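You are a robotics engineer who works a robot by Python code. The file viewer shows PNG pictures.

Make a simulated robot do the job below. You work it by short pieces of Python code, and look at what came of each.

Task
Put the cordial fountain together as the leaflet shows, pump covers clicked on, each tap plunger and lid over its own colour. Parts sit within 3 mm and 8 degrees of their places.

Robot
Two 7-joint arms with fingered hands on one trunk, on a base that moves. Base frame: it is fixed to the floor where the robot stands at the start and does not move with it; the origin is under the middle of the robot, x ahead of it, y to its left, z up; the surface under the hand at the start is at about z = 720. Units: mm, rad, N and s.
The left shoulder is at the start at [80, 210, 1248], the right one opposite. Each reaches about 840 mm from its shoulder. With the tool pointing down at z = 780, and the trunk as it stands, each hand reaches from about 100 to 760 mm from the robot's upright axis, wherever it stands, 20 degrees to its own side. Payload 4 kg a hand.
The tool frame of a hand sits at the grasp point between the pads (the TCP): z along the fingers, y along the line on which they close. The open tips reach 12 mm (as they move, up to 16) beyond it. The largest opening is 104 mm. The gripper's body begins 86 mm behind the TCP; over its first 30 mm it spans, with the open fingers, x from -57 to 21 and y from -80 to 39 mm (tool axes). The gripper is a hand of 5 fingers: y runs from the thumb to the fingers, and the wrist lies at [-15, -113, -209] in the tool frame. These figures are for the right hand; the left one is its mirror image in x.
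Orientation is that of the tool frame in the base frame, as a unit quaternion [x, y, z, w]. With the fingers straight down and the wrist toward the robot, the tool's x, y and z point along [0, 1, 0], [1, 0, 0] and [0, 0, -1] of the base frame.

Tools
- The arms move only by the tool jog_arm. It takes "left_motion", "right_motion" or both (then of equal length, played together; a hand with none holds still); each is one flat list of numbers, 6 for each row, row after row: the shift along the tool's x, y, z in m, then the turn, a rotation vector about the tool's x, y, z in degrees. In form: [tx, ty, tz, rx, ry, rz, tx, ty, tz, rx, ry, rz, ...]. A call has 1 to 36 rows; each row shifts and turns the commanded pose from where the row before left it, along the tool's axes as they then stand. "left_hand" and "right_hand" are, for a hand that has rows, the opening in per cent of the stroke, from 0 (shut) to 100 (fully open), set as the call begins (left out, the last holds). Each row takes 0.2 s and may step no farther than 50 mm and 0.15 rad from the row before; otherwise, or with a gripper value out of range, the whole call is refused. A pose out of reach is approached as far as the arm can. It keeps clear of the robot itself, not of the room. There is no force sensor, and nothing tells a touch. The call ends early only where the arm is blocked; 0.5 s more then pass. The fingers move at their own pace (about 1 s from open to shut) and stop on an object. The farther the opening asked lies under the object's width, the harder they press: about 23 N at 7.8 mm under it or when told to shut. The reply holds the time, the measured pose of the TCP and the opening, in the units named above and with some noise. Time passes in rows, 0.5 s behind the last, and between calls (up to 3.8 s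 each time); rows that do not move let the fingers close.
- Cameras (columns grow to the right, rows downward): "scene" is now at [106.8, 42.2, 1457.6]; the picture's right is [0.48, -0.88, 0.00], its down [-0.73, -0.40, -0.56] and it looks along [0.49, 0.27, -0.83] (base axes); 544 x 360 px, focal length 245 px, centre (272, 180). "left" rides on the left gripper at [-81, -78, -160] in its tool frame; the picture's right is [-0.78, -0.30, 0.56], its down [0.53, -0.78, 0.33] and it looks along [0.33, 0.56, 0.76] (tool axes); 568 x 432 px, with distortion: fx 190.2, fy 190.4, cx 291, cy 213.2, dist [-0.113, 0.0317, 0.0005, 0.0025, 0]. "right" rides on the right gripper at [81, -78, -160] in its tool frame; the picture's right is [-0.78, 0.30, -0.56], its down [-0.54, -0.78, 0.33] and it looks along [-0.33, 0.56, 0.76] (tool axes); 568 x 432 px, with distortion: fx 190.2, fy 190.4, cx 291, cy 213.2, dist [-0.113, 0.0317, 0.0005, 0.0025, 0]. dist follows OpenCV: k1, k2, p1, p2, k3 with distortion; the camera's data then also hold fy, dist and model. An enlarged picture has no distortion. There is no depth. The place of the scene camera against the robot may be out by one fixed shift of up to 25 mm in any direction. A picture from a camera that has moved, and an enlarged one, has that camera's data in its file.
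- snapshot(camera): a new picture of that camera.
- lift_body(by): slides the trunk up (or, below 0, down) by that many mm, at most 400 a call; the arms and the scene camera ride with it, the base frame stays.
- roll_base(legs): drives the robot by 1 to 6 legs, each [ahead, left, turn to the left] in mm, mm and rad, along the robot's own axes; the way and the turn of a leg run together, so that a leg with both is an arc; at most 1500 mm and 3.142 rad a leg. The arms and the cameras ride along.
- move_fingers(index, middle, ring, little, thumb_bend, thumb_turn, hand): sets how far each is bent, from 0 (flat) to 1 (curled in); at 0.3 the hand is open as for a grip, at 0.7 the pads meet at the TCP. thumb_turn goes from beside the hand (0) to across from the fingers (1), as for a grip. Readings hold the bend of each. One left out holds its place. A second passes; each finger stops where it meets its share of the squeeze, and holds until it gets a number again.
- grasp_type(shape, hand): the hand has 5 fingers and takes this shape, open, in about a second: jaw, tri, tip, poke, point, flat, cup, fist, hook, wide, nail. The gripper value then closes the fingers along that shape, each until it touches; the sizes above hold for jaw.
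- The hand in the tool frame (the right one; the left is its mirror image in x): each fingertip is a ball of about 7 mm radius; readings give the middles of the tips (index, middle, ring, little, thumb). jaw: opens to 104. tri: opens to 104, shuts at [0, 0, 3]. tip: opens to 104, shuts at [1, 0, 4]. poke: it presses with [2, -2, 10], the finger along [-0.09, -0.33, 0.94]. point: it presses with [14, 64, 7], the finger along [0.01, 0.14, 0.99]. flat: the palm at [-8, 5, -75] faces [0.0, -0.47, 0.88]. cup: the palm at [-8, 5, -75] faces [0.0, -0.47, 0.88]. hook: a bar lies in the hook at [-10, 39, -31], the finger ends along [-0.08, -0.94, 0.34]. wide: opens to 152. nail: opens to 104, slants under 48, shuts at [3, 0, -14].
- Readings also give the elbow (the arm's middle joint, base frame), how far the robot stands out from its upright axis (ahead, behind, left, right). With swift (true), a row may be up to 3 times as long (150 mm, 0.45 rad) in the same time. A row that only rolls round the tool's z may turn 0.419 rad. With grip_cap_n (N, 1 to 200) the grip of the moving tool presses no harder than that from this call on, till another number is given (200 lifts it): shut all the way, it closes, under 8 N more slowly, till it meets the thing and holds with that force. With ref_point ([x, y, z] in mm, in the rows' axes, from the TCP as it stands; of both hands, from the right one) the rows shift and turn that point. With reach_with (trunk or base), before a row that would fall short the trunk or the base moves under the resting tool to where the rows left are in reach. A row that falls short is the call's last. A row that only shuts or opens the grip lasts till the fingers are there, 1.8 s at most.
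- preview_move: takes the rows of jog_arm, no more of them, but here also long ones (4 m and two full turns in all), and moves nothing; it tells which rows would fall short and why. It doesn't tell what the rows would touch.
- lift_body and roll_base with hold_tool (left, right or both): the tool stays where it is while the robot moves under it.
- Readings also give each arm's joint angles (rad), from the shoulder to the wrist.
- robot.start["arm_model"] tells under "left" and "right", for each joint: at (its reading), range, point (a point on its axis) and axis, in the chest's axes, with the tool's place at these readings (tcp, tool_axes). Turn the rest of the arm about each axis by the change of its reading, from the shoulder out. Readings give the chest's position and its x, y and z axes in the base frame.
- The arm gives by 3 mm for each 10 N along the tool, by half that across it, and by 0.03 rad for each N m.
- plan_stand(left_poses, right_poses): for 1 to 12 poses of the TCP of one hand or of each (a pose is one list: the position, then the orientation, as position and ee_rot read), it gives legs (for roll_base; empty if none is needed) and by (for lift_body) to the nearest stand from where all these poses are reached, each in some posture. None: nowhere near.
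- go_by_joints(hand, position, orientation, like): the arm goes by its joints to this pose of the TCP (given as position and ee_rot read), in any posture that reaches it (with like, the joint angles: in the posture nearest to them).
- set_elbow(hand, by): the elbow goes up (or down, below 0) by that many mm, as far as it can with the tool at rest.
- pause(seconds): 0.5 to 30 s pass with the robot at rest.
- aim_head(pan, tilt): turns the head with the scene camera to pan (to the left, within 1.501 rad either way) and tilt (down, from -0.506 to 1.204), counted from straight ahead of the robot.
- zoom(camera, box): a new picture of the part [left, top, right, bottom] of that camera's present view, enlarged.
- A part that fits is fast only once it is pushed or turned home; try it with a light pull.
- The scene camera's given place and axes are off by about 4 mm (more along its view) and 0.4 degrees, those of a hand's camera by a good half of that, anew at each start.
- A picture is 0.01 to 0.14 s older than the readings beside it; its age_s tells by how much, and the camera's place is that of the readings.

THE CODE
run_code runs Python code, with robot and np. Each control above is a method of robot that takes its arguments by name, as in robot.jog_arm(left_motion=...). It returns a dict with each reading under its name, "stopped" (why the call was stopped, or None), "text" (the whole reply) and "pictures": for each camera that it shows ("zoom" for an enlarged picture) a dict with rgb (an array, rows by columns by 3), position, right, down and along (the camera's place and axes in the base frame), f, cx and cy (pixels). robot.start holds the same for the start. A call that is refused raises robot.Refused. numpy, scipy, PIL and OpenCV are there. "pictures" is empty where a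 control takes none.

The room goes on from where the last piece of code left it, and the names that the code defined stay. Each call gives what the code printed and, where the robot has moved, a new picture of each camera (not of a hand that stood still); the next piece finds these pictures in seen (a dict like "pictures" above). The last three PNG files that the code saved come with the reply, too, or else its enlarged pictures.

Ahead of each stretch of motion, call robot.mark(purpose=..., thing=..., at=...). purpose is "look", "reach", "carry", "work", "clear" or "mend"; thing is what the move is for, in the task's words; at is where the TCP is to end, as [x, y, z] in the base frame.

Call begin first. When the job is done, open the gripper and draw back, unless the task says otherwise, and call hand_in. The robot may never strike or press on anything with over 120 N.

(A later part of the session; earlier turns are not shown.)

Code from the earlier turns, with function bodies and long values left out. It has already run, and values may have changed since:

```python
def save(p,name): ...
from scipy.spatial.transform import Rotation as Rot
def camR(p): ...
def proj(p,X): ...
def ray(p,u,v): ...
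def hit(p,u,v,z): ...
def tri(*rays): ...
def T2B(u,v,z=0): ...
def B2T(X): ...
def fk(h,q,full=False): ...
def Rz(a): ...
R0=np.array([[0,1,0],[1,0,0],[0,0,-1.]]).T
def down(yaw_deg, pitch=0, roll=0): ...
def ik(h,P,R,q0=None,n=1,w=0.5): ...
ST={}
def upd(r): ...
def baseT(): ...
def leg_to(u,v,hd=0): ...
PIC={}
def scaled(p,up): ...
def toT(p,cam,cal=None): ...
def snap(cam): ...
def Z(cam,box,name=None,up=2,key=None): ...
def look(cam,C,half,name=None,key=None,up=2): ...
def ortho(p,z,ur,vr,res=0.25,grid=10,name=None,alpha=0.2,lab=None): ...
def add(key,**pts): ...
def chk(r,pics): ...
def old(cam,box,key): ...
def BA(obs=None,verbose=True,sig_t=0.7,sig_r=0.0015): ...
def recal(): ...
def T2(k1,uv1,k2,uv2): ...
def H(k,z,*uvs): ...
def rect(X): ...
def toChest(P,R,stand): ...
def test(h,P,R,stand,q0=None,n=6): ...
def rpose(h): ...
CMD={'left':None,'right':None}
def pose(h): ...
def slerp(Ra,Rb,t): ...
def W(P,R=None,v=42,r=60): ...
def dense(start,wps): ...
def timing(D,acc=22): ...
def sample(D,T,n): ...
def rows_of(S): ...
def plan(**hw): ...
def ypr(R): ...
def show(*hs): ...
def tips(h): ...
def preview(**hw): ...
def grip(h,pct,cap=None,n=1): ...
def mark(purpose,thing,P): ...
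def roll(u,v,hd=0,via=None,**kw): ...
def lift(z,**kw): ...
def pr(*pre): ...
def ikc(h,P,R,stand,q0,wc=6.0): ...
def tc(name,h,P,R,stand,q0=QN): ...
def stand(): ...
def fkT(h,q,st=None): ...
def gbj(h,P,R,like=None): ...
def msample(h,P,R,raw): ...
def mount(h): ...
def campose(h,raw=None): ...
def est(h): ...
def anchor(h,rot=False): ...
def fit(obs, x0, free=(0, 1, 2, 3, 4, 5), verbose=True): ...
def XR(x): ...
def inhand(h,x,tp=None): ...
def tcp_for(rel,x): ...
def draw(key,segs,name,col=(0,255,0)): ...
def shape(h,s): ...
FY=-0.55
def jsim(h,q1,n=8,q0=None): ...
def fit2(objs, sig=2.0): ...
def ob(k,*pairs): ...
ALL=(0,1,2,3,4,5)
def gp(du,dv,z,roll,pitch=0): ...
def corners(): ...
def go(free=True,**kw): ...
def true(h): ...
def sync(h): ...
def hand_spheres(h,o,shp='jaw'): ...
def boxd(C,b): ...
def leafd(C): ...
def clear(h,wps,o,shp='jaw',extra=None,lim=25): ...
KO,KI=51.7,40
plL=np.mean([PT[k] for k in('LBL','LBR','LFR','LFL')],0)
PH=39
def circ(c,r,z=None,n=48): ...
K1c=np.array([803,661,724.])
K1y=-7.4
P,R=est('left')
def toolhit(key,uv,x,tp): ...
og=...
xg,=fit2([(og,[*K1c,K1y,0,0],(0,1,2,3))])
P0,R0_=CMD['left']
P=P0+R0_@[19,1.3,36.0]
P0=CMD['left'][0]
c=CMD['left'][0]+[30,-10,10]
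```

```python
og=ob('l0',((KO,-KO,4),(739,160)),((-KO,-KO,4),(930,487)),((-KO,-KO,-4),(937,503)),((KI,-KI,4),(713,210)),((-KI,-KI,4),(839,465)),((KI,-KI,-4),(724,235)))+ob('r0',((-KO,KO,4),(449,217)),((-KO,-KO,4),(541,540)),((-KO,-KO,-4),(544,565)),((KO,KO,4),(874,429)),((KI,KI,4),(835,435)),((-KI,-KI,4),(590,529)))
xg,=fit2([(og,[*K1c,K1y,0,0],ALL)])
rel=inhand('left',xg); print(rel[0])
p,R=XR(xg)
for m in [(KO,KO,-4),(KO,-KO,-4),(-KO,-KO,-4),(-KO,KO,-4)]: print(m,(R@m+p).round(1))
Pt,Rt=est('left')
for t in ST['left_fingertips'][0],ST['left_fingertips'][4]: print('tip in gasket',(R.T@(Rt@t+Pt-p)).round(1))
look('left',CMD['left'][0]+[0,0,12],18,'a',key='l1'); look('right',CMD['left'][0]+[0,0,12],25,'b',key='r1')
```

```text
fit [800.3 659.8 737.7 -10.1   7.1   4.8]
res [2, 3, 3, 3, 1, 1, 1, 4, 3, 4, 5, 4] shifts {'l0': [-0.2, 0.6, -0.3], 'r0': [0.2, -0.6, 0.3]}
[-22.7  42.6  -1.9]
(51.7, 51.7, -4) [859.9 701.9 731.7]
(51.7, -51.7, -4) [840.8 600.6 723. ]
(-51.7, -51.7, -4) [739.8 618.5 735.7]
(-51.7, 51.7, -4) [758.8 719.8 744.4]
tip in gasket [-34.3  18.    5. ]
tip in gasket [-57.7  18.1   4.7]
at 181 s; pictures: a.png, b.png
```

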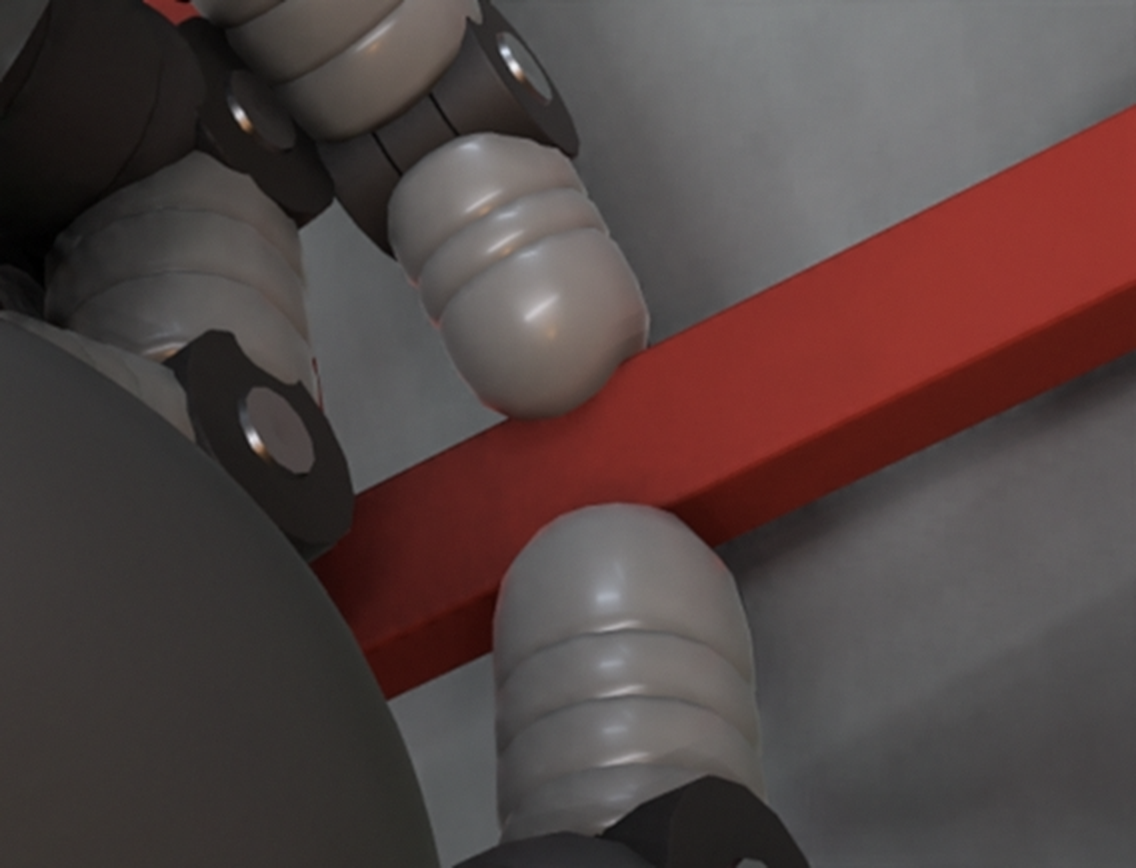

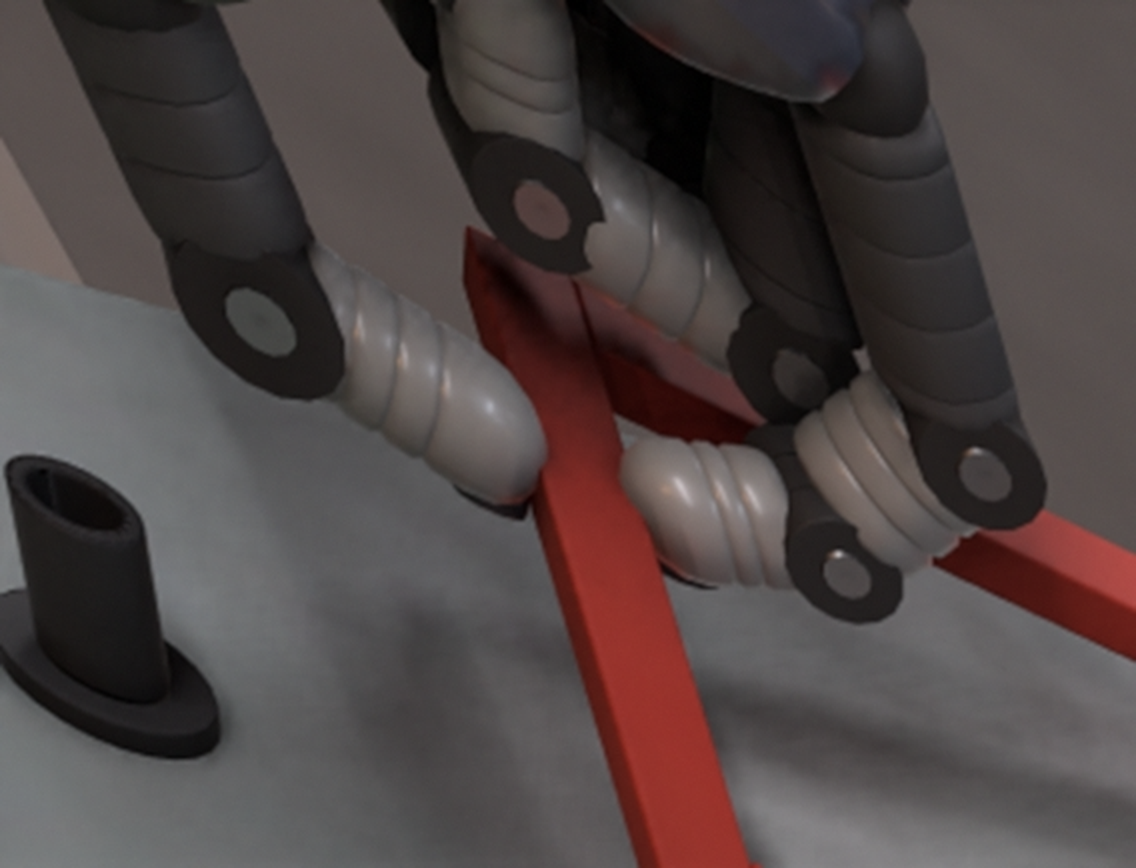

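```python
P0,R0_=CMD['left']
go(left=[W(P0+[0,0,22],down(K1y,-4,0),v=8)],lg=0,grip_cap_n=12,pre=2)
print(ST['left_fingertips'])
c=CMD['left'][0]+[30,-10,10]
look('left',c,55,'a',key='l0'); look('right',c,70,'b',key='r0'); look('right',CMD['left'][0]+[0,0,12],25,'c',key='r1')
```

```text
4 rows: every row is in reach
left P [762.2 685.8 759.1] ypr [-7.6 -4.  -0. ] open 4.9 | read-cmd [1.  0.2 1.1] [-0.  -0.  -0.2] elbow [ 348.  671. 1028.] q [1.0, 0.78, -1.18, 0.83, 1.12, -0.64, -0.57]
t 183.0 chest z 1249.2 stopped None
   cam-cmd left [0.3 0.7 0.4]
[[-6.4, 9.7, -12.7], [7.8, -2.2, -57.4], [25.2, -5.0, -65.2], [36.8, -5.2, -70.7], [-2.8, -12.2, -14.7]]
at 183 s; pictures: scene, left, a.png, b.png, c.png
```

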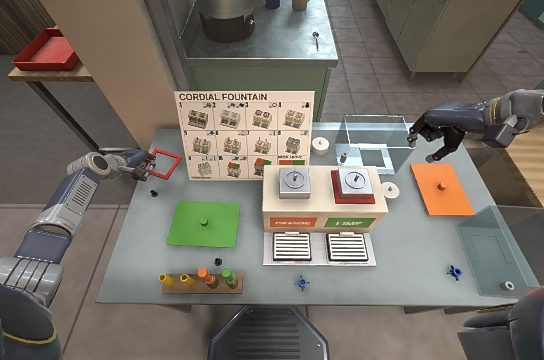

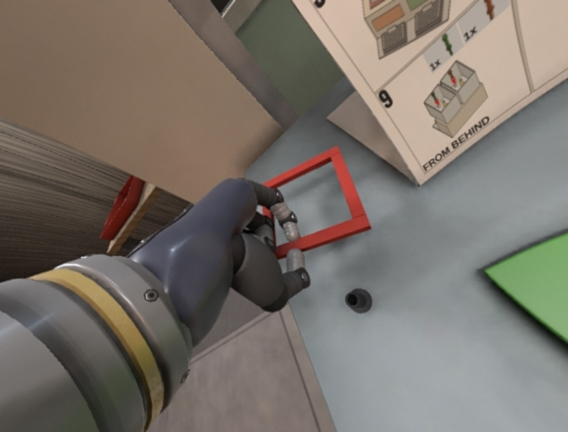

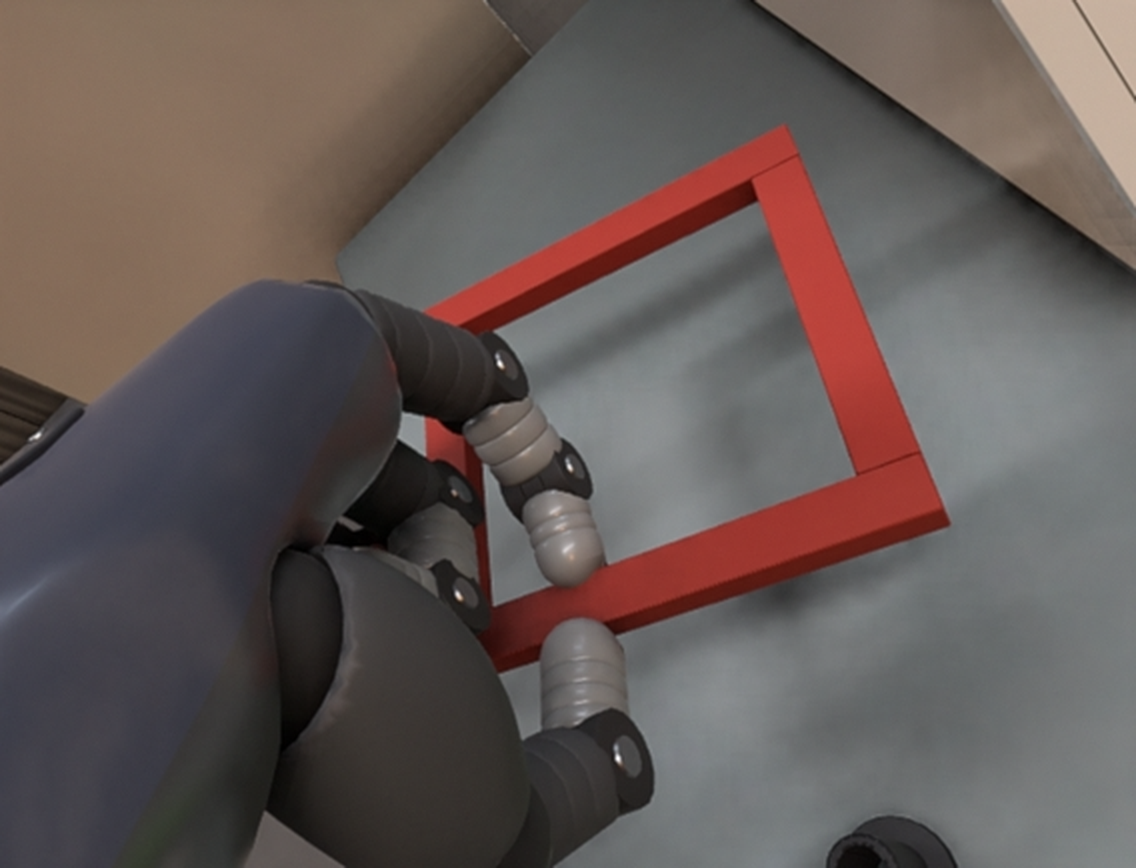

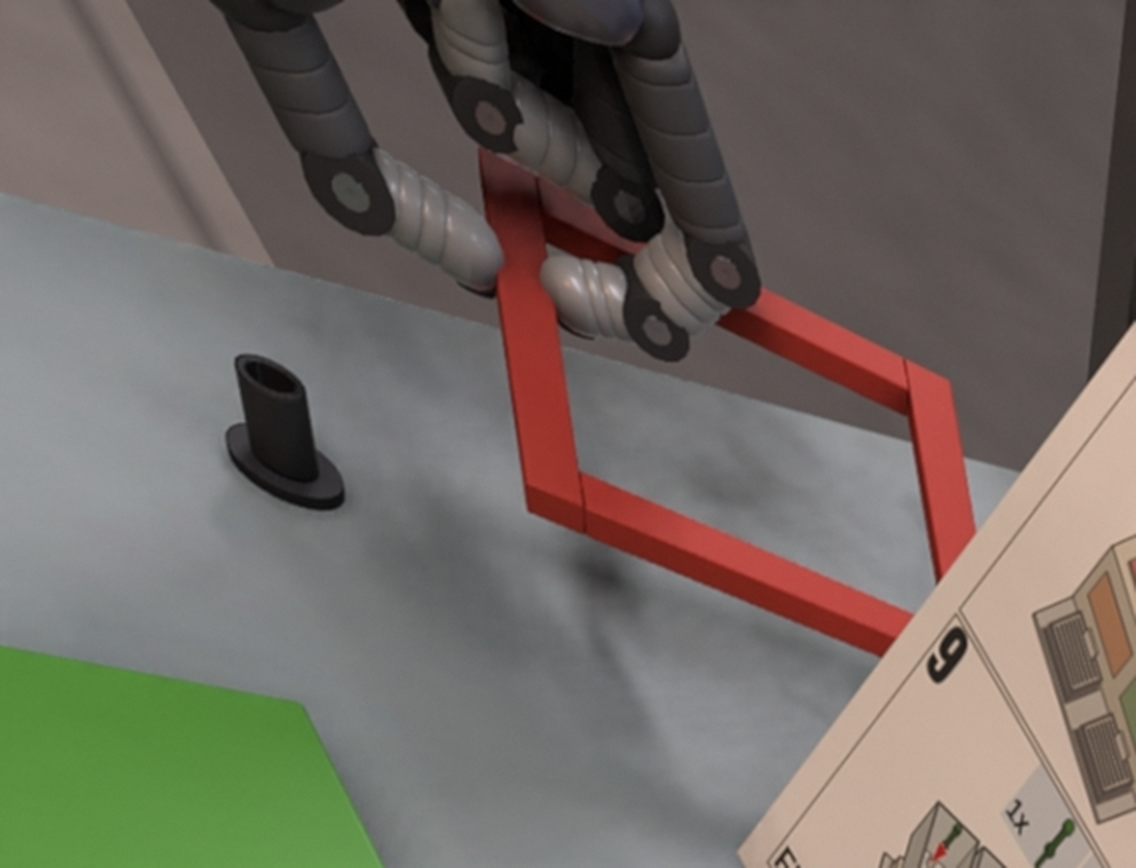

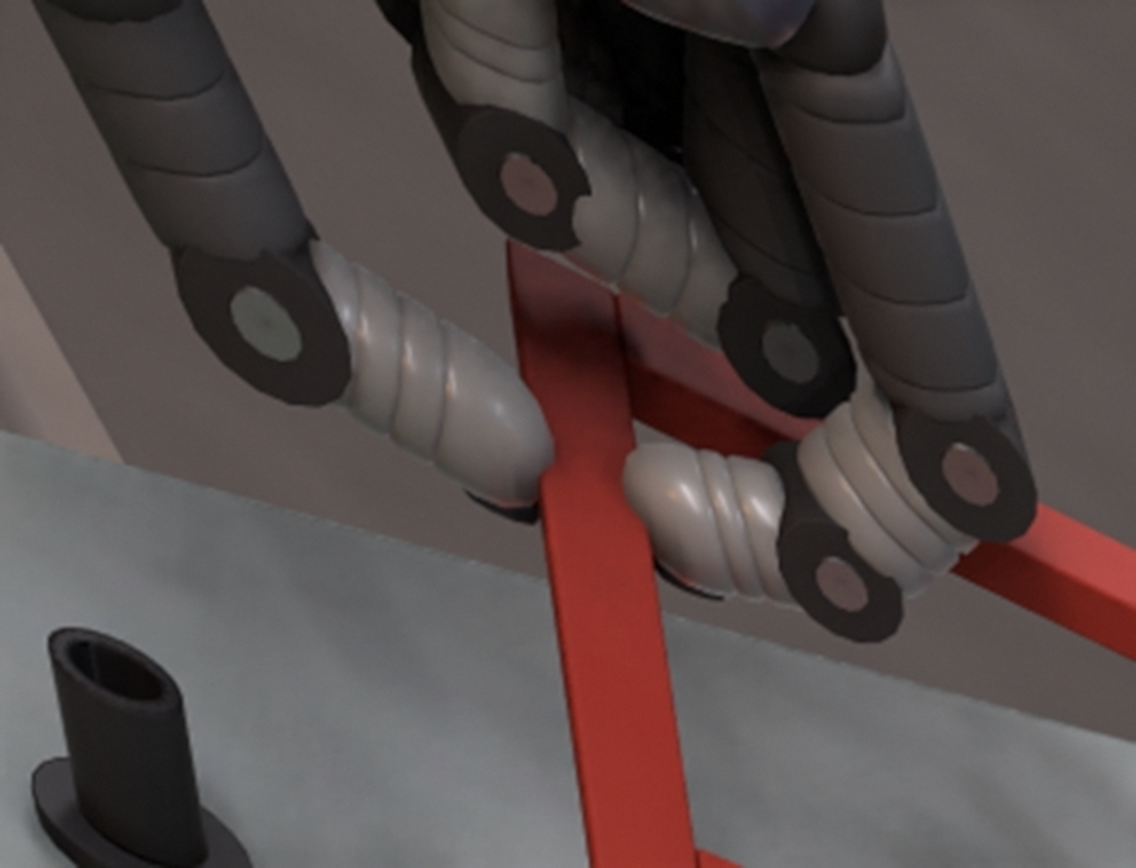

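```python
og=ob('l0',((KO,-KO,4),(786,124)),((-KO,-KO,4),(945,510)),((-KO,-KO,-4),(949,524)),((KI,-KI,4),(751,178)),((-KI,-KI,4),(857,474)),((KI,-KI,-4),(757,203)))+ob('r0',((-KO,KO,4),(480,149)),((-KO,-KO,4),(526,483)),((-KO,-KO,-4),(529,511)),((KO,KO,4),(948,380)),((KI,KI,4),(906,385)),((-KI,-KI,4),(580,470)))
xg,=fit2([(og,[*K1c,K1y,0,0],ALL)])
rel=inhand('left',xg); print(rel[0], Rot.from_matrix(R0.T.T@rel[1]).as_euler('ZYX',degrees=True))
p,R=XR(xg)
Pt,Rt=est('left')
for t in ST['left_fingertips'][0],ST['left_fingertips'][4]: print('tip in gasket',(R.T@(Rt@t+Pt-p)).round(1))
print(plL)
ppL=np.array([631.7,204.7,913.4])
for yw in (0,-90):
    Ph,Rh=tcp_for(rel,[*(ppL+[0,0,48]),FY+yw,7,0]); print(Ph,ypr(Rh)); tc('hover','left',Ph,Rh,stand(),ST['left_joint angles'])
```

```text
fit [797.2 652.7 763.5 -16.9   1.2   5.8]
res [1, 2, 3, 2, 3, 4, 1, 1, 3, 3, 3, 1] shifts {'l0': [-0.4, 0.7, 0.3], 'r0': [0.4, -0.7, -0.3]}
[-28.5  39.8  -2.1] [-9.4  5.   5.2]
tip in gasket [-34.1  17.5   6.1]
tip in gasket [-56.3  17.5   6.1]
[631.7 204.6 913.8]
[587.7 226.1 958.9] [ 9.3  2.8 -4.8]
hover err 0.1 [0.1, 1.43, -1.74, 1.78, 0.8, -1.56, 1.94] margin 0.45 elbow [ 541.  534. 1208.]
[653.1 248.7 958.9] [-80.7   2.8  -4.8]
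hover err 0.0 [0.35, 1.16, -1.32, 1.33, 1.47, -1.22, -0.53] margin 0.79 elbow [ 497.  598. 1124.]
at 183 s; pictures: none, as the robot has not moved
```

```python
Ph,Rh=tcp_for(rel,[*(ppL+[0,0,42]),FY-90,5,0])
P0,R0_=CMD['left']
wp=[W((735,672,835),slerp(R0_,Rh,0.1),v=36,r=50),W((665,500,958),slerp(R0_,Rh,0.55),v=48,r=90),W(Ph,Rh,v=48)]
ex=[(rel[0]+rel[1]@[a*46,b*46,0],7) for a in(-1,0,1) for b in(-1,0,1) if a or b]
clear('left',wp,10,'tip',ex)
mark('carry','left gasket',Ph)
go(left=wp)
print(ST['left_fingertips'])
c=ppL+[0,0,20]
look('left',c,62,'a',key='l0'); look('right',c,70,'b',key='r0'); look('scene',c,80,'c',key='s0')
```

```text
near pinL 9 at [655.0, 288.0, 952.0] part [-36.0, 85.0, 2.0]
  near leaflet 13 at [738.0, 669.0, 823.0] part [-81.0, 77.0, 6.0]
15 rows: every row is in reach
left P [650.4 249.9 950.3] ypr [-80.5   0.9  -5. ] open 5.9 | read-cmd [-2.7  1.4 -1.1] [ 0.1 -0.2  0.2] elbow [ 487.  600. 1096.] q [0.38, 1.07, -1.26, 1.37, 1.4, -1.24, -0.55]
t 186.5 chest z 1248.4 stopped None
   cam-cmd left [-3.3  1.5 -3.2]
[[-4.7, 9.2, -13.6], [7.8, -2.2, -57.4], [25.2, -5.0, -65.2], [37.1, -4.6, -70.8], [-4.9, -12.5, -15.0]]
at 187 s; pictures: scene, left, a.png, b.png, c.png
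```

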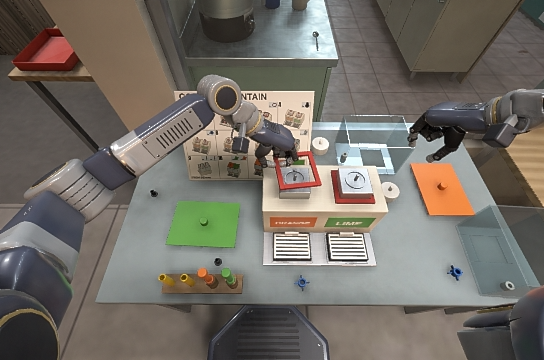

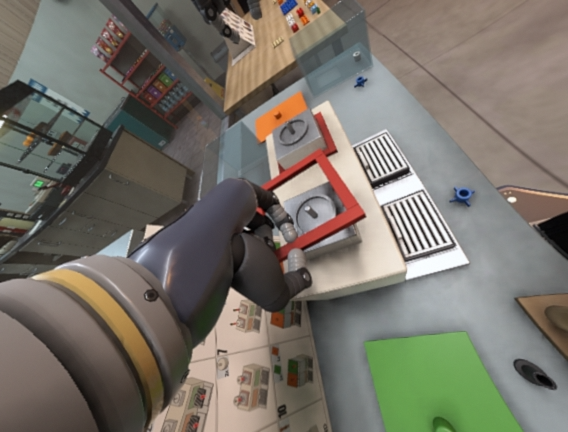

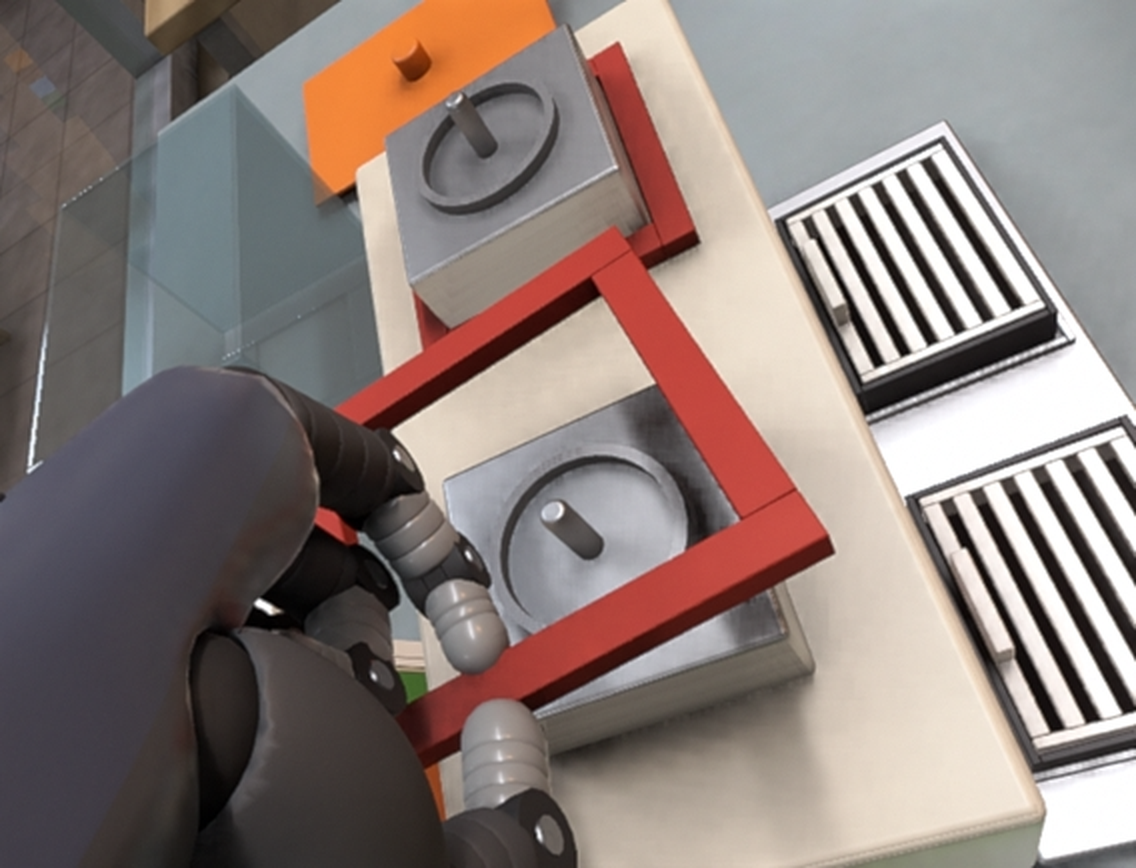

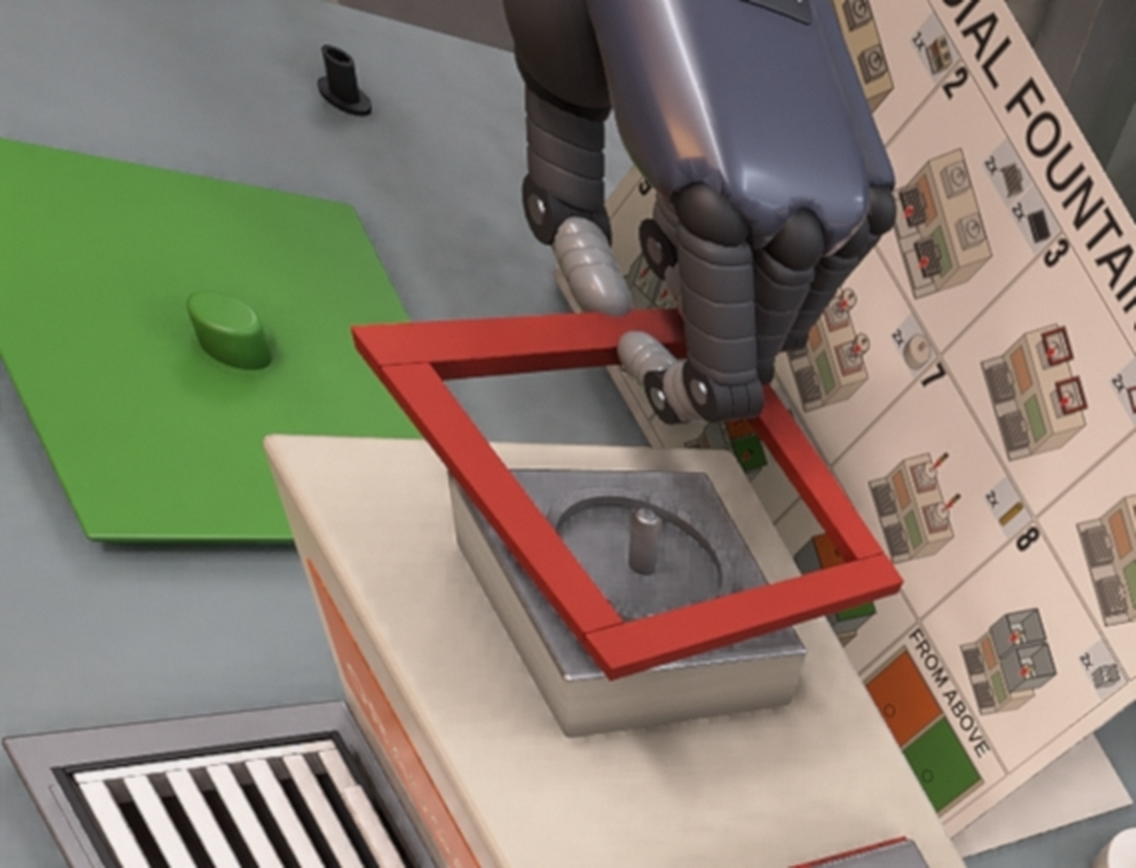

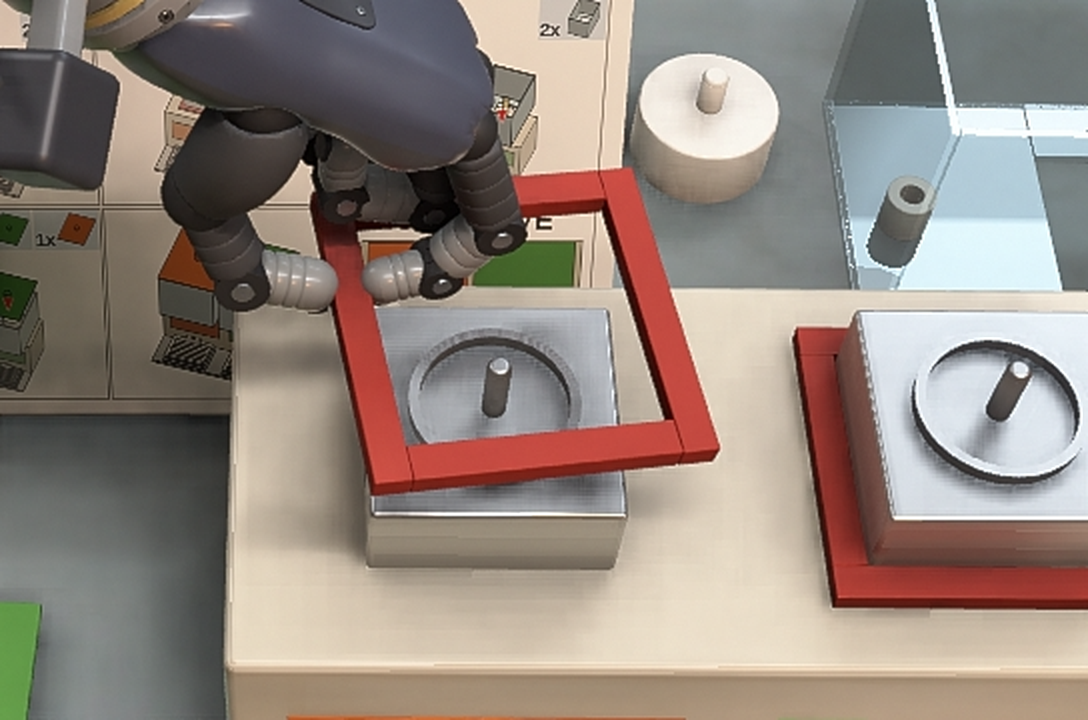

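```python
og=ob('l0',((KO,-KO,4),(616,228)),((-KO,-KO,4),(830,536)),((-KO,-KO,-4),(834,553)),((KI,-KI,4),(591,276)),((-KI,-KI,4),(741,517)))+ob('r0',((-KO,-KO,4),(351,327)),((KO,-KO,4),(608,662)),((KO,-KO,-4),(611,679)),((KO,KO,4),(902,581)),((KI,KI,4),(855,560)),((-KI,-KI,4),(428,363)),((KI,-KI,4),(624,624)))+ob('s0',((KO,KO,4),(633,169)),((KO,-KO,4),(719,448)),((-KO,-KO,4),(370,486)),((KI,KI,4),(606,198)),((KI,-KI,4),(674,419)),((-KI,-KI,4),(408,446)))
obk=ob('s0',((PH,-PH,0),(609,309)),((-PH,PH,0),(368,515)),((-PH,-PH,0),(627,516)),((-PH,PH,-34),(367,567)),((-PH,-PH,-34),(615,569)),((0,0,24.5),(499,366)))+ob('r0',((PH,PH,0),(704,472)),((PH,-PH,0),(804,653)),((-PH,-PH,0),(563,679)),((-PH,-PH,-34),(569,736)),((PH,-PH,-34),(796,699)),((0,0,24.5),(647,517)))+ob('l0',((PH,-PH,0),(444,481)),((-PH,PH,0),(789,639)),((-PH,PH,-34),(815,671)),((0,0,24.5),(553,511)))
xg,xb=fit2([(og,[*(ppL+[0,0,42]),-85,5,0],ALL),(obk,[*ppL,FY,0,0],(0,1,2,3))])
print(xg[:3]-xb[:3],xg[3:]-xb[3:])
Pt,Rt=est('left'); p,R=XR(xg)
for t in ST['left_fingertips'][0],ST['left_fingertips'][4]: print('tip in gasket',(R.T@(Rt@t+Pt-p)).round(1))
print(inhand('left',xg)[0])
```

```text
fit [635.8 203.5 954.1 -80.1   5.3   2.3]
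fit [631.7 205.  913.9  -0.6   0.    0. ]
res [3, 2, 4, 2, 3, 1, 5, 3, 1, 2, 3, 5, 2, 2, 4, 2, 2, 2, 2, 3, 1, 1, 3, 1, 2, 3, 4, 2, 8, 3, 1, 4, 1, 1] shifts {'l0': [-0.7, -0.0, 1.6], 'r0': [-0.8, 0.8, 0.2], 's0': [1.4, -0.7, -1.8]}
[ 4.1 -1.5 40.2] [-79.6   5.3   2.3]
tip in gasket [-34.6  18.6   4.8]
tip in gasket [-56.4  18.7   4.6]
[-22.   43.5  -3.9]
at 187 s; pictures: none, as the robot has not moved
```

```python
def corr(h,xcur,xtgt):
    # rigid correction that takes the held thing from xcur to xtgt, applied on the commanded pose
    p0,r0=XR(xcur); p1,r1=XR(xtgt); Pt,Rt=est(h); D=r1@r0.T
    Pn=p1+D@(Pt-p0); return CMD[h][0]+(Pn-Pt),D@CMD[h][1]
bc=xb[:3].copy()
Pn,Rn=corr('left',xg,[*(bc+[0,-3,16]),FY-90,8,2.5])
print(Pn,ypr(Rn))
P0=CMD['left'][0]
go(left=[W(Pn+[0,0,12],slerp(CMD['left'][1],Rn,0.85),v=10,r=8),W(Pn,Rn,v=7)])
print(ST['left_fingertips'])
c=ppL+[0,0,8]
look('left',c,58,'a',key='l0'); look('right',c,60,'b',key='r0'); look('scene',c,65,'c',key='s0')
```

```text
[657.2 243.9 929.2] [-91.2   3.5  -5. ]
5 rows: every row is in reach
left P [656.2 247.5 928.5] ypr [-91.3   3.7  -5.2] open 5.9 | read-cmd [-0.9  3.6 -0.7] [ 0.1  0.2 -0.1] elbow [ 498.  579. 1106.] q [0.28, 1.1, -1.26, 1.19, 1.49, -1.29, -0.78]
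t 187.9 chest z 1248.8 stopped None
   cam-cmd left [-1.2  2.1 -1.4]
[[-4.7, 9.2, -13.6], [7.8, -2.2, -57.4], [25.2, -5.0, -65.2], [37.1, -4.6, -70.8], [-4.9, -12.5, -15.0]]
at 188 s; pictures: scene, left, a.png, b.png, c.png
```

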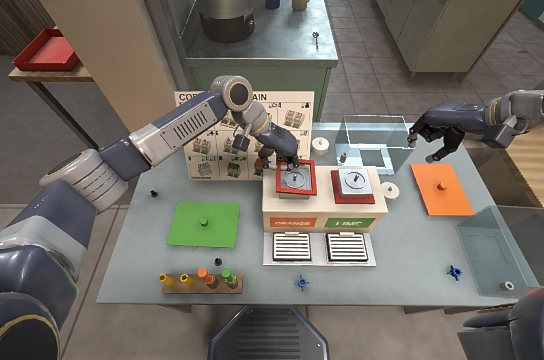

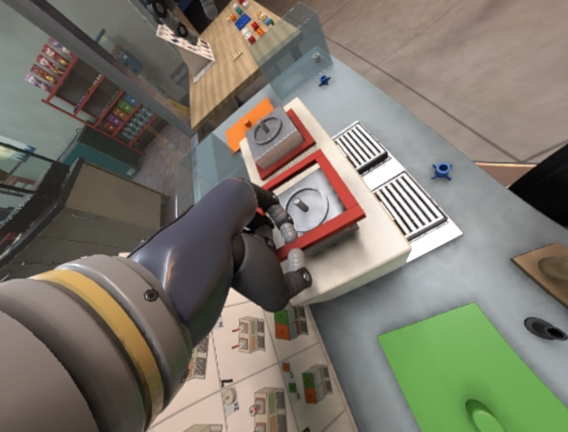

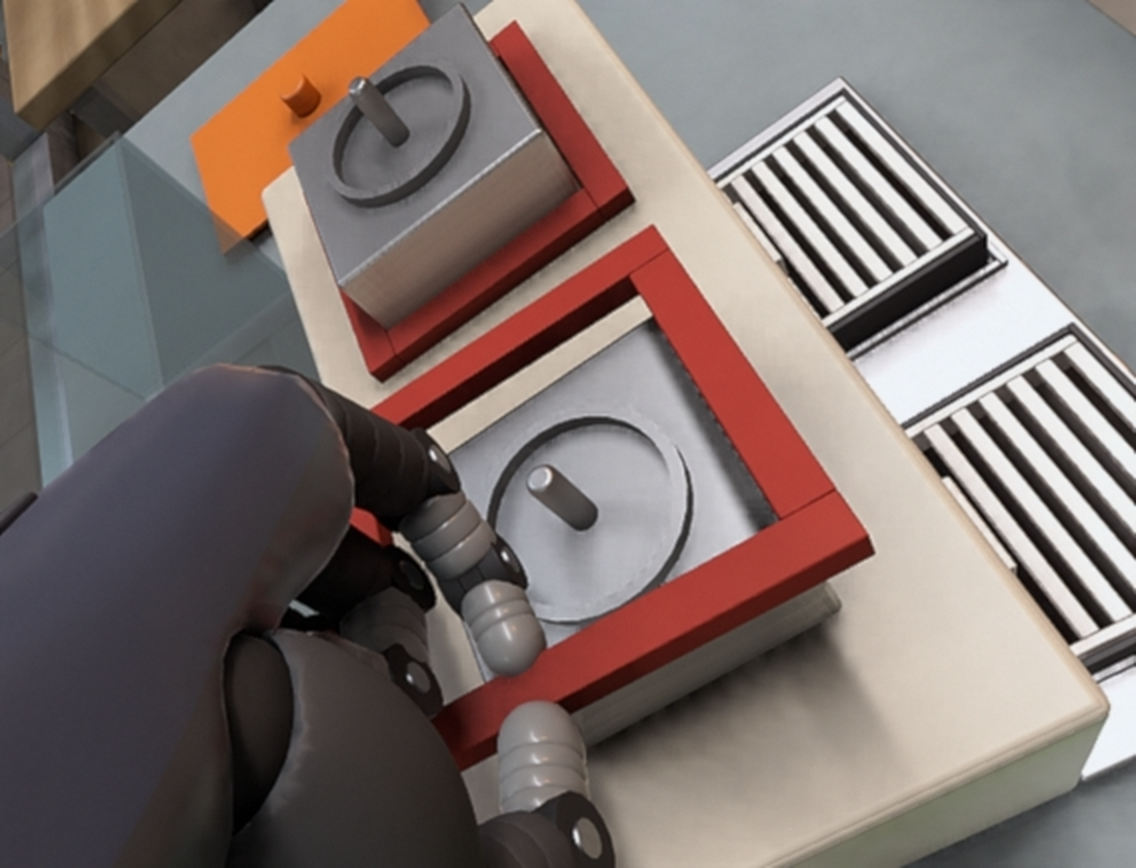

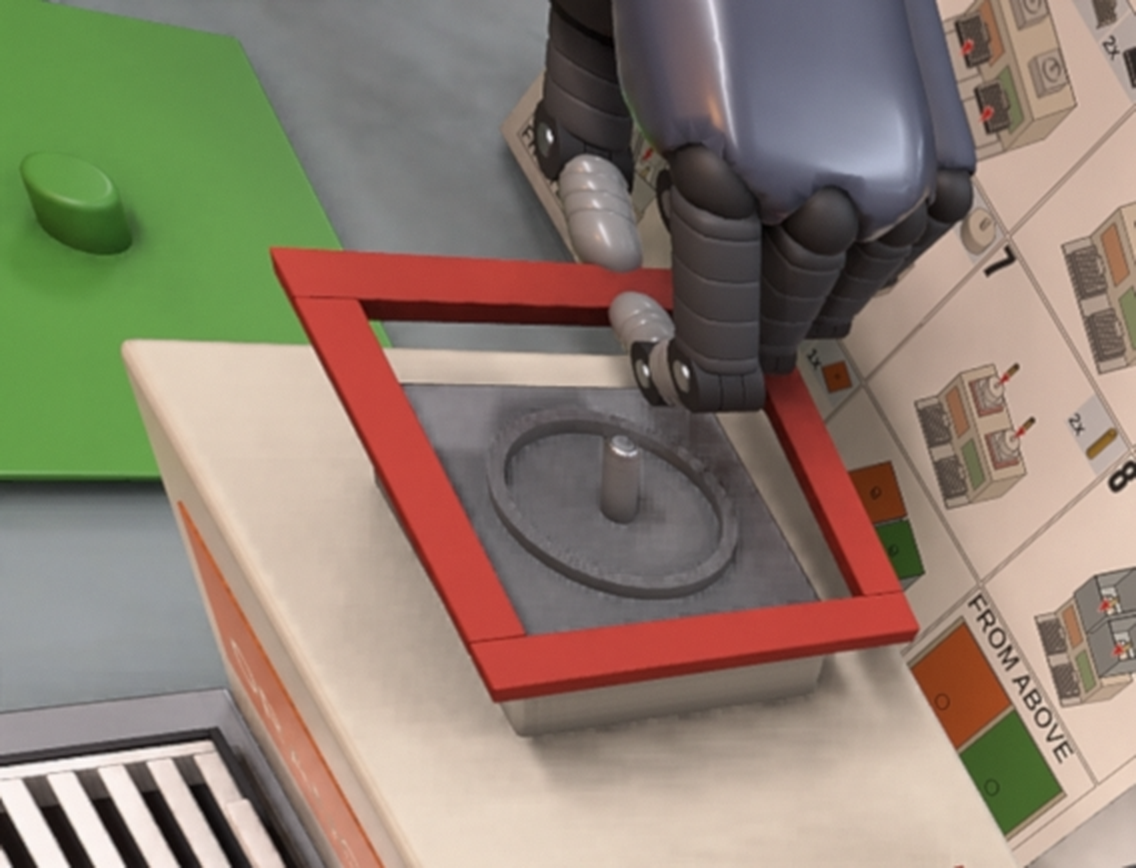

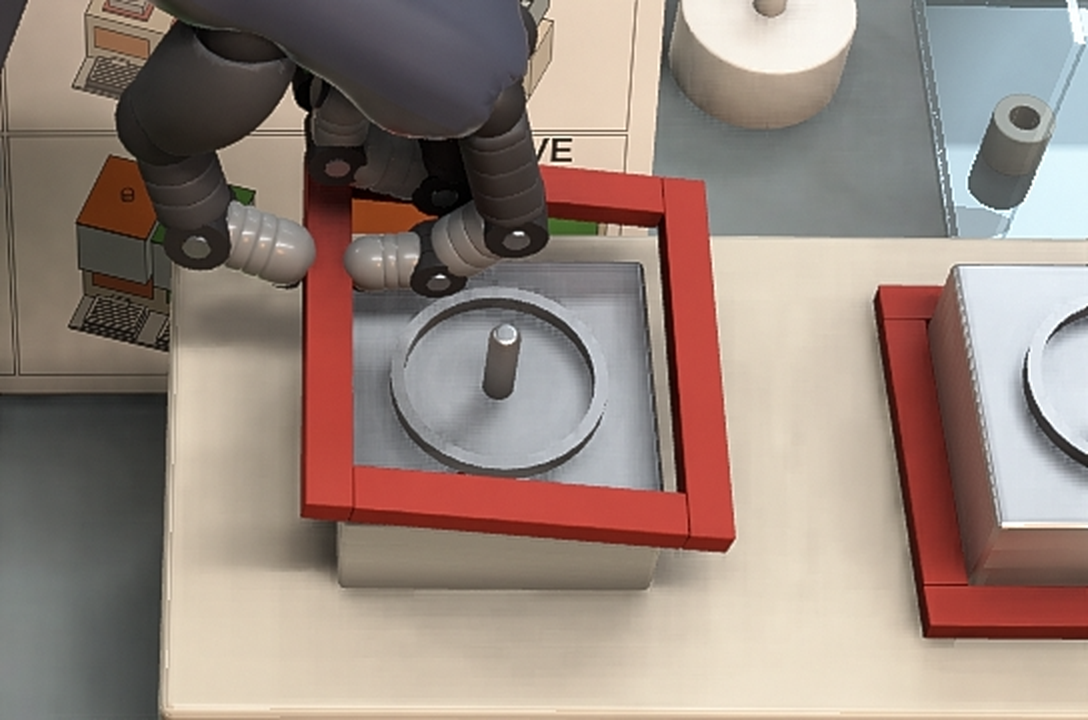

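```python
og=ob('l0',((KO,-KO,4),(654,225)),((-KO,-KO,4),(871,537)),((-KO,-KO,-4),(875,553)),((KI,-KI,4),(630,274)),((-KI,-KI,4),(780,518)),((KI,-KI,-4),(639,295)))+ob('r0',((-KO,-KO,4),(271,248)),((KO,-KO,4),(493,689)),((KO,-KO,-4),(497,703)),((KO,KO,4),(918,626)),((KI,KI,4),(862,595)),((-KI,-KI,4),(358,299)),((KI,-KI,4),(525,635)))+ob('s0',((KO,KO,4),(705,181)),((KO,-KO,4),(736,538)),((-KO,-KO,4),(301,503)),((KI,KI,4),(664,212)),((KI,-KI,4),(686,493)),((-KI,-KI,4),(353,465)))
obk=ob('s0',((PH,-PH,0),(643,263)),((-PH,PH,-34),(338,586)),((-PH,-PH,-34),(651,590)),((0,0,24.5),(505,333)))+ob('r0',((PH,PH,0),(704,391)),((-PH,-PH,-34),(522,736)),((PH,-PH,-34),(815,688)),((0,0,24.5),(622,444)))+ob('l0',((-PH,PH,-34),(843,607)),((0,0,24.5),(541,477)))
obk=[o for o in obk if o[2]!=(704,391)]
xg,xb=fit2([(og,[*(ppL+[0,0,16]),-90,5,0],ALL),(obk,[*ppL,FY,0,0],(0,1,2))])
print(xg[:3]-xb[:3],xg[3:]-xb[3:])
p,R=XR(xg); pb,Rb=XR(xb)
for m in [(KI,-KI,-4),(KI,KI,-4),(-KI,KI,-4),(-KI,-KI,-4)]: print(m,(Rb.T@(R@m+p-pb)).round(1))
def sq(x,h,z): 
    p,R=XR(x); return np.array([[h,h,z],[h,-h,z],[-h,-h,z],[-h,h,z],[h,h,z]])@R.T+p
for k,n in (('l0','a'),('r0','b'),('s0','c')): draw(k,[sq(xb,PH,0),circ(pb,27,pb[2]+5),sq(xg,KI,4)],n)
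```

```text
fit [633.3 202.5 932.4 -90.7   8.1   2.6]
fit [631.4 204.6 915.   -0.6   0.    0. ]
res [3, 3, 3, 2, 1, 4, 2, 1, 3, 3, 2, 4, 4, 1, 2, 4, 1, 2, 1, 2, 2, 4, 1, 2, 5, 2, 2, 2] shifts {'l0': [-0.8, 0.1, 1.5], 'r0': [-0.8, 1.2, 0.3], 's0': [1.6, -1.2, -1.8]}
[ 2.  -2.1 17.4] [-90.1   8.1   2.6]
(40, -40, -4) [-37.9 -40.7   5.9]
(40, 40, -4) [ 42.  -41.4   9.6]
(-40, 40, -4) [42.2 37.8 20.9]
(-40, -40, -4) [-37.7  38.5  17.3]
at 188 s; pictures: a.png, b.png, c.png
```

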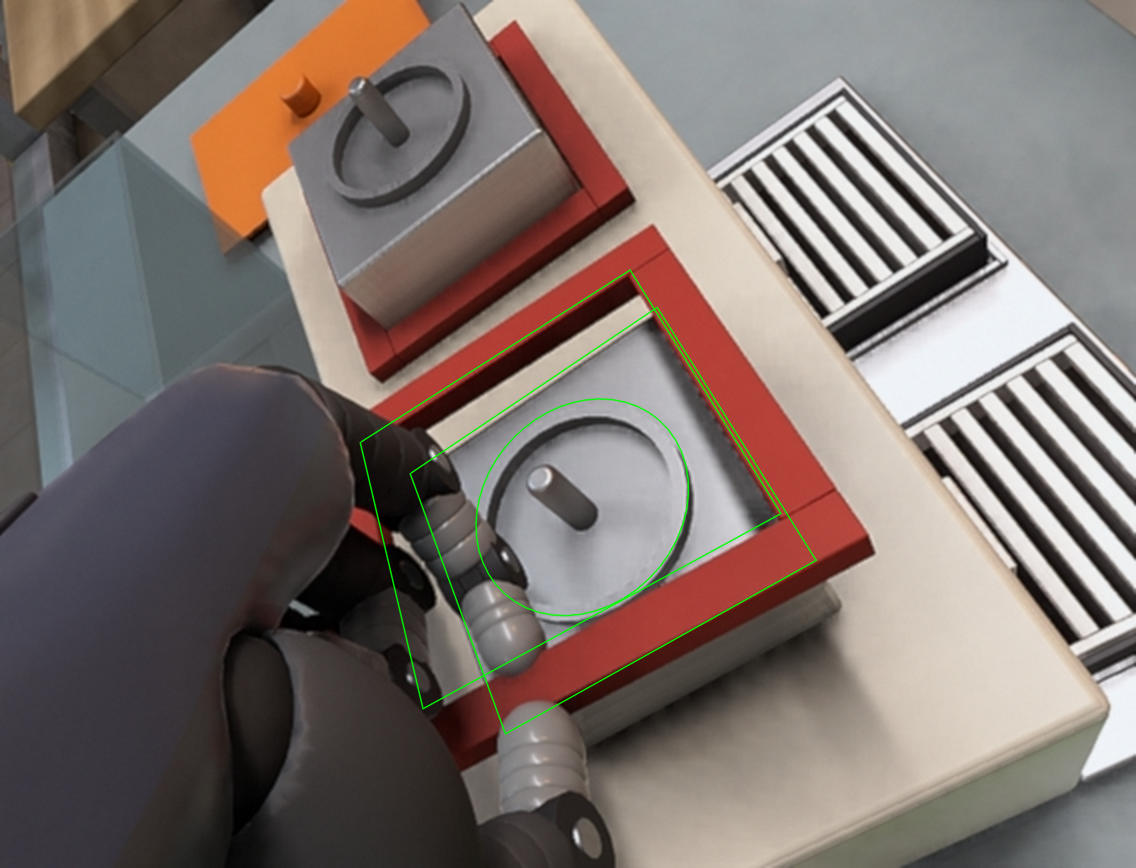

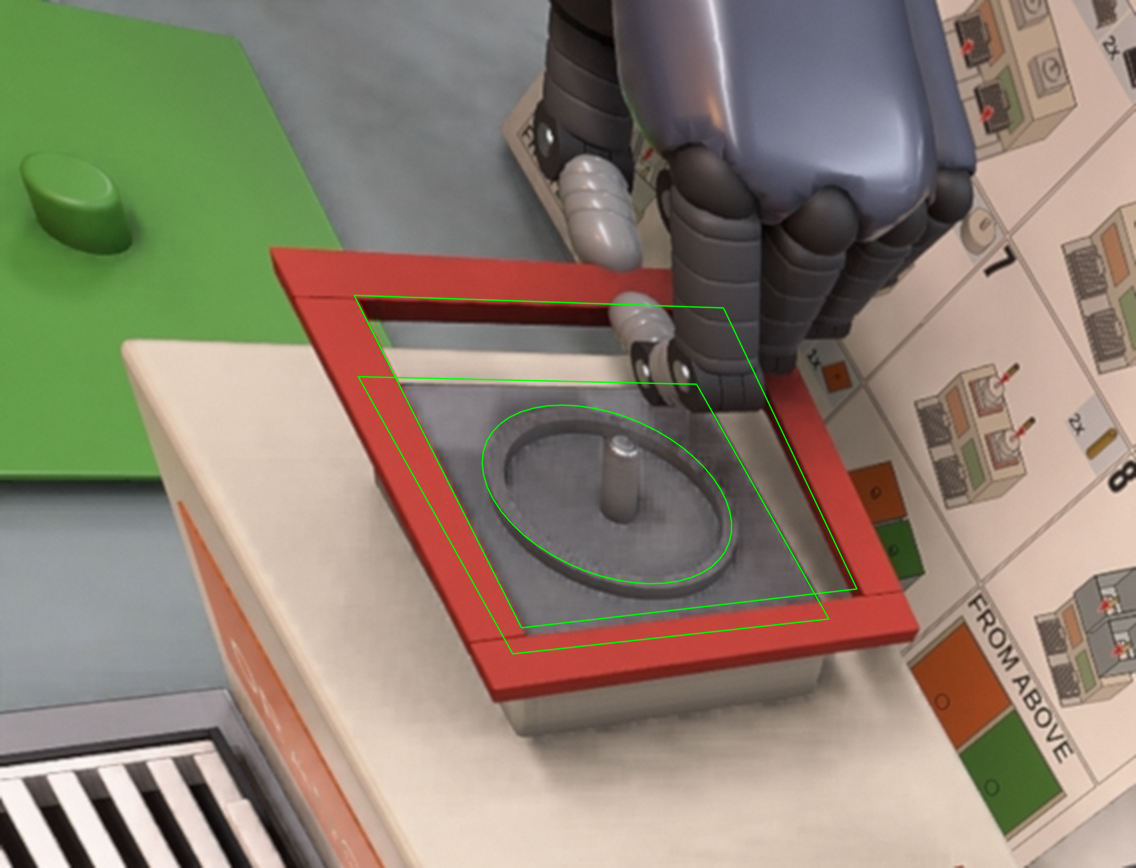

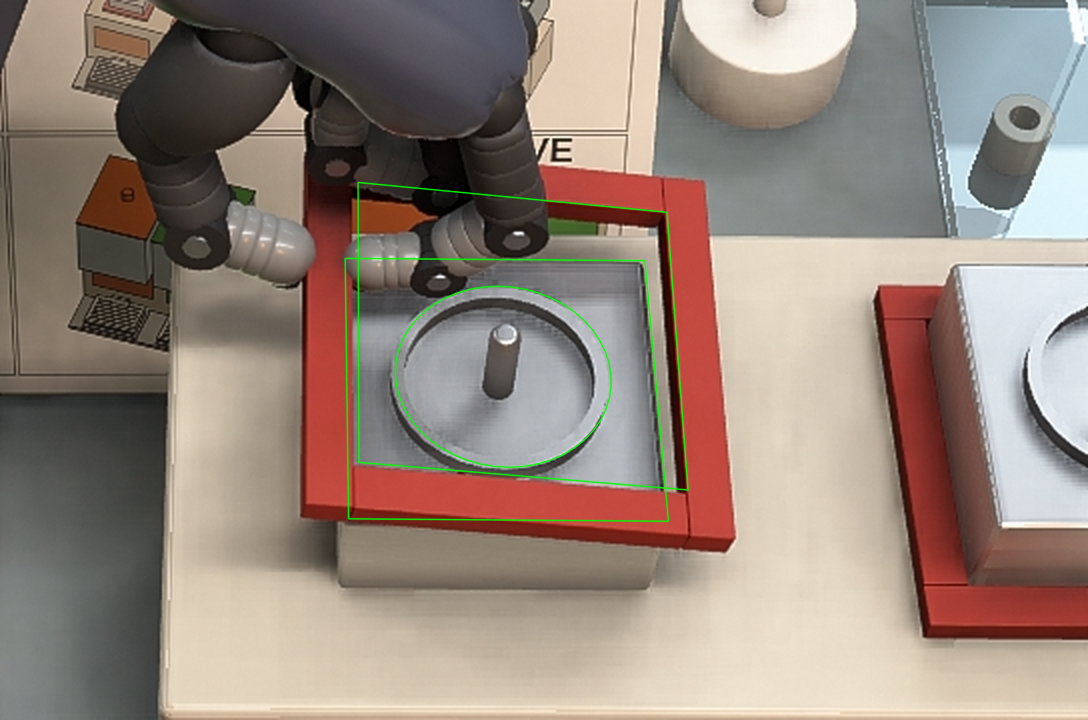

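```python
bc=xb[:3].copy()
T=[corr('left',xg,[*(bc+d),FY-90,p_,r_]) for d,p_,r_ in (((-1.5,-3.2,14),8,2.6),((-1.3,-3.2,9.0),8,2.6),((0.2,-2.8,6),8,0.5),((0.2,-0.3,3.4),7,0))]
go(left=[W(P,R,v=3.2,r=1.5) for P,R in T],free=False)
print(ST['left_fingertips'])
c=ppL+[0,0,0]
look('left',c,58,'a',key='l0'); look('right',c,60,'b',key='r0'); look('scene',c,65,'c',key='s0')
```

```text
6 rows: every row is in reach
left P [655.5 246.9 913.4] ypr [-90.9   2.8  -7.6] open 6.0 | read-cmd [0.7 1.2 0. ] [ 0.4 -0.  -0.1] elbow [ 502.  572. 1096.] q [0.27, 1.07, -1.25, 1.14, 1.51, -1.29, -0.82]
t 189.6 chest z 1248.7 stopped None
   cam-cmd left [-0.1  0.7  0.8]
[[-4.7, 9.2, -13.6], [7.8, -2.2, -57.4], [25.2, -5.0, -65.2], [37.1, -4.6, -70.8], [-4.9, -12.5, -15.0]]
at 190 s; pictures: scene, left, a.png, b.png, c.png
```

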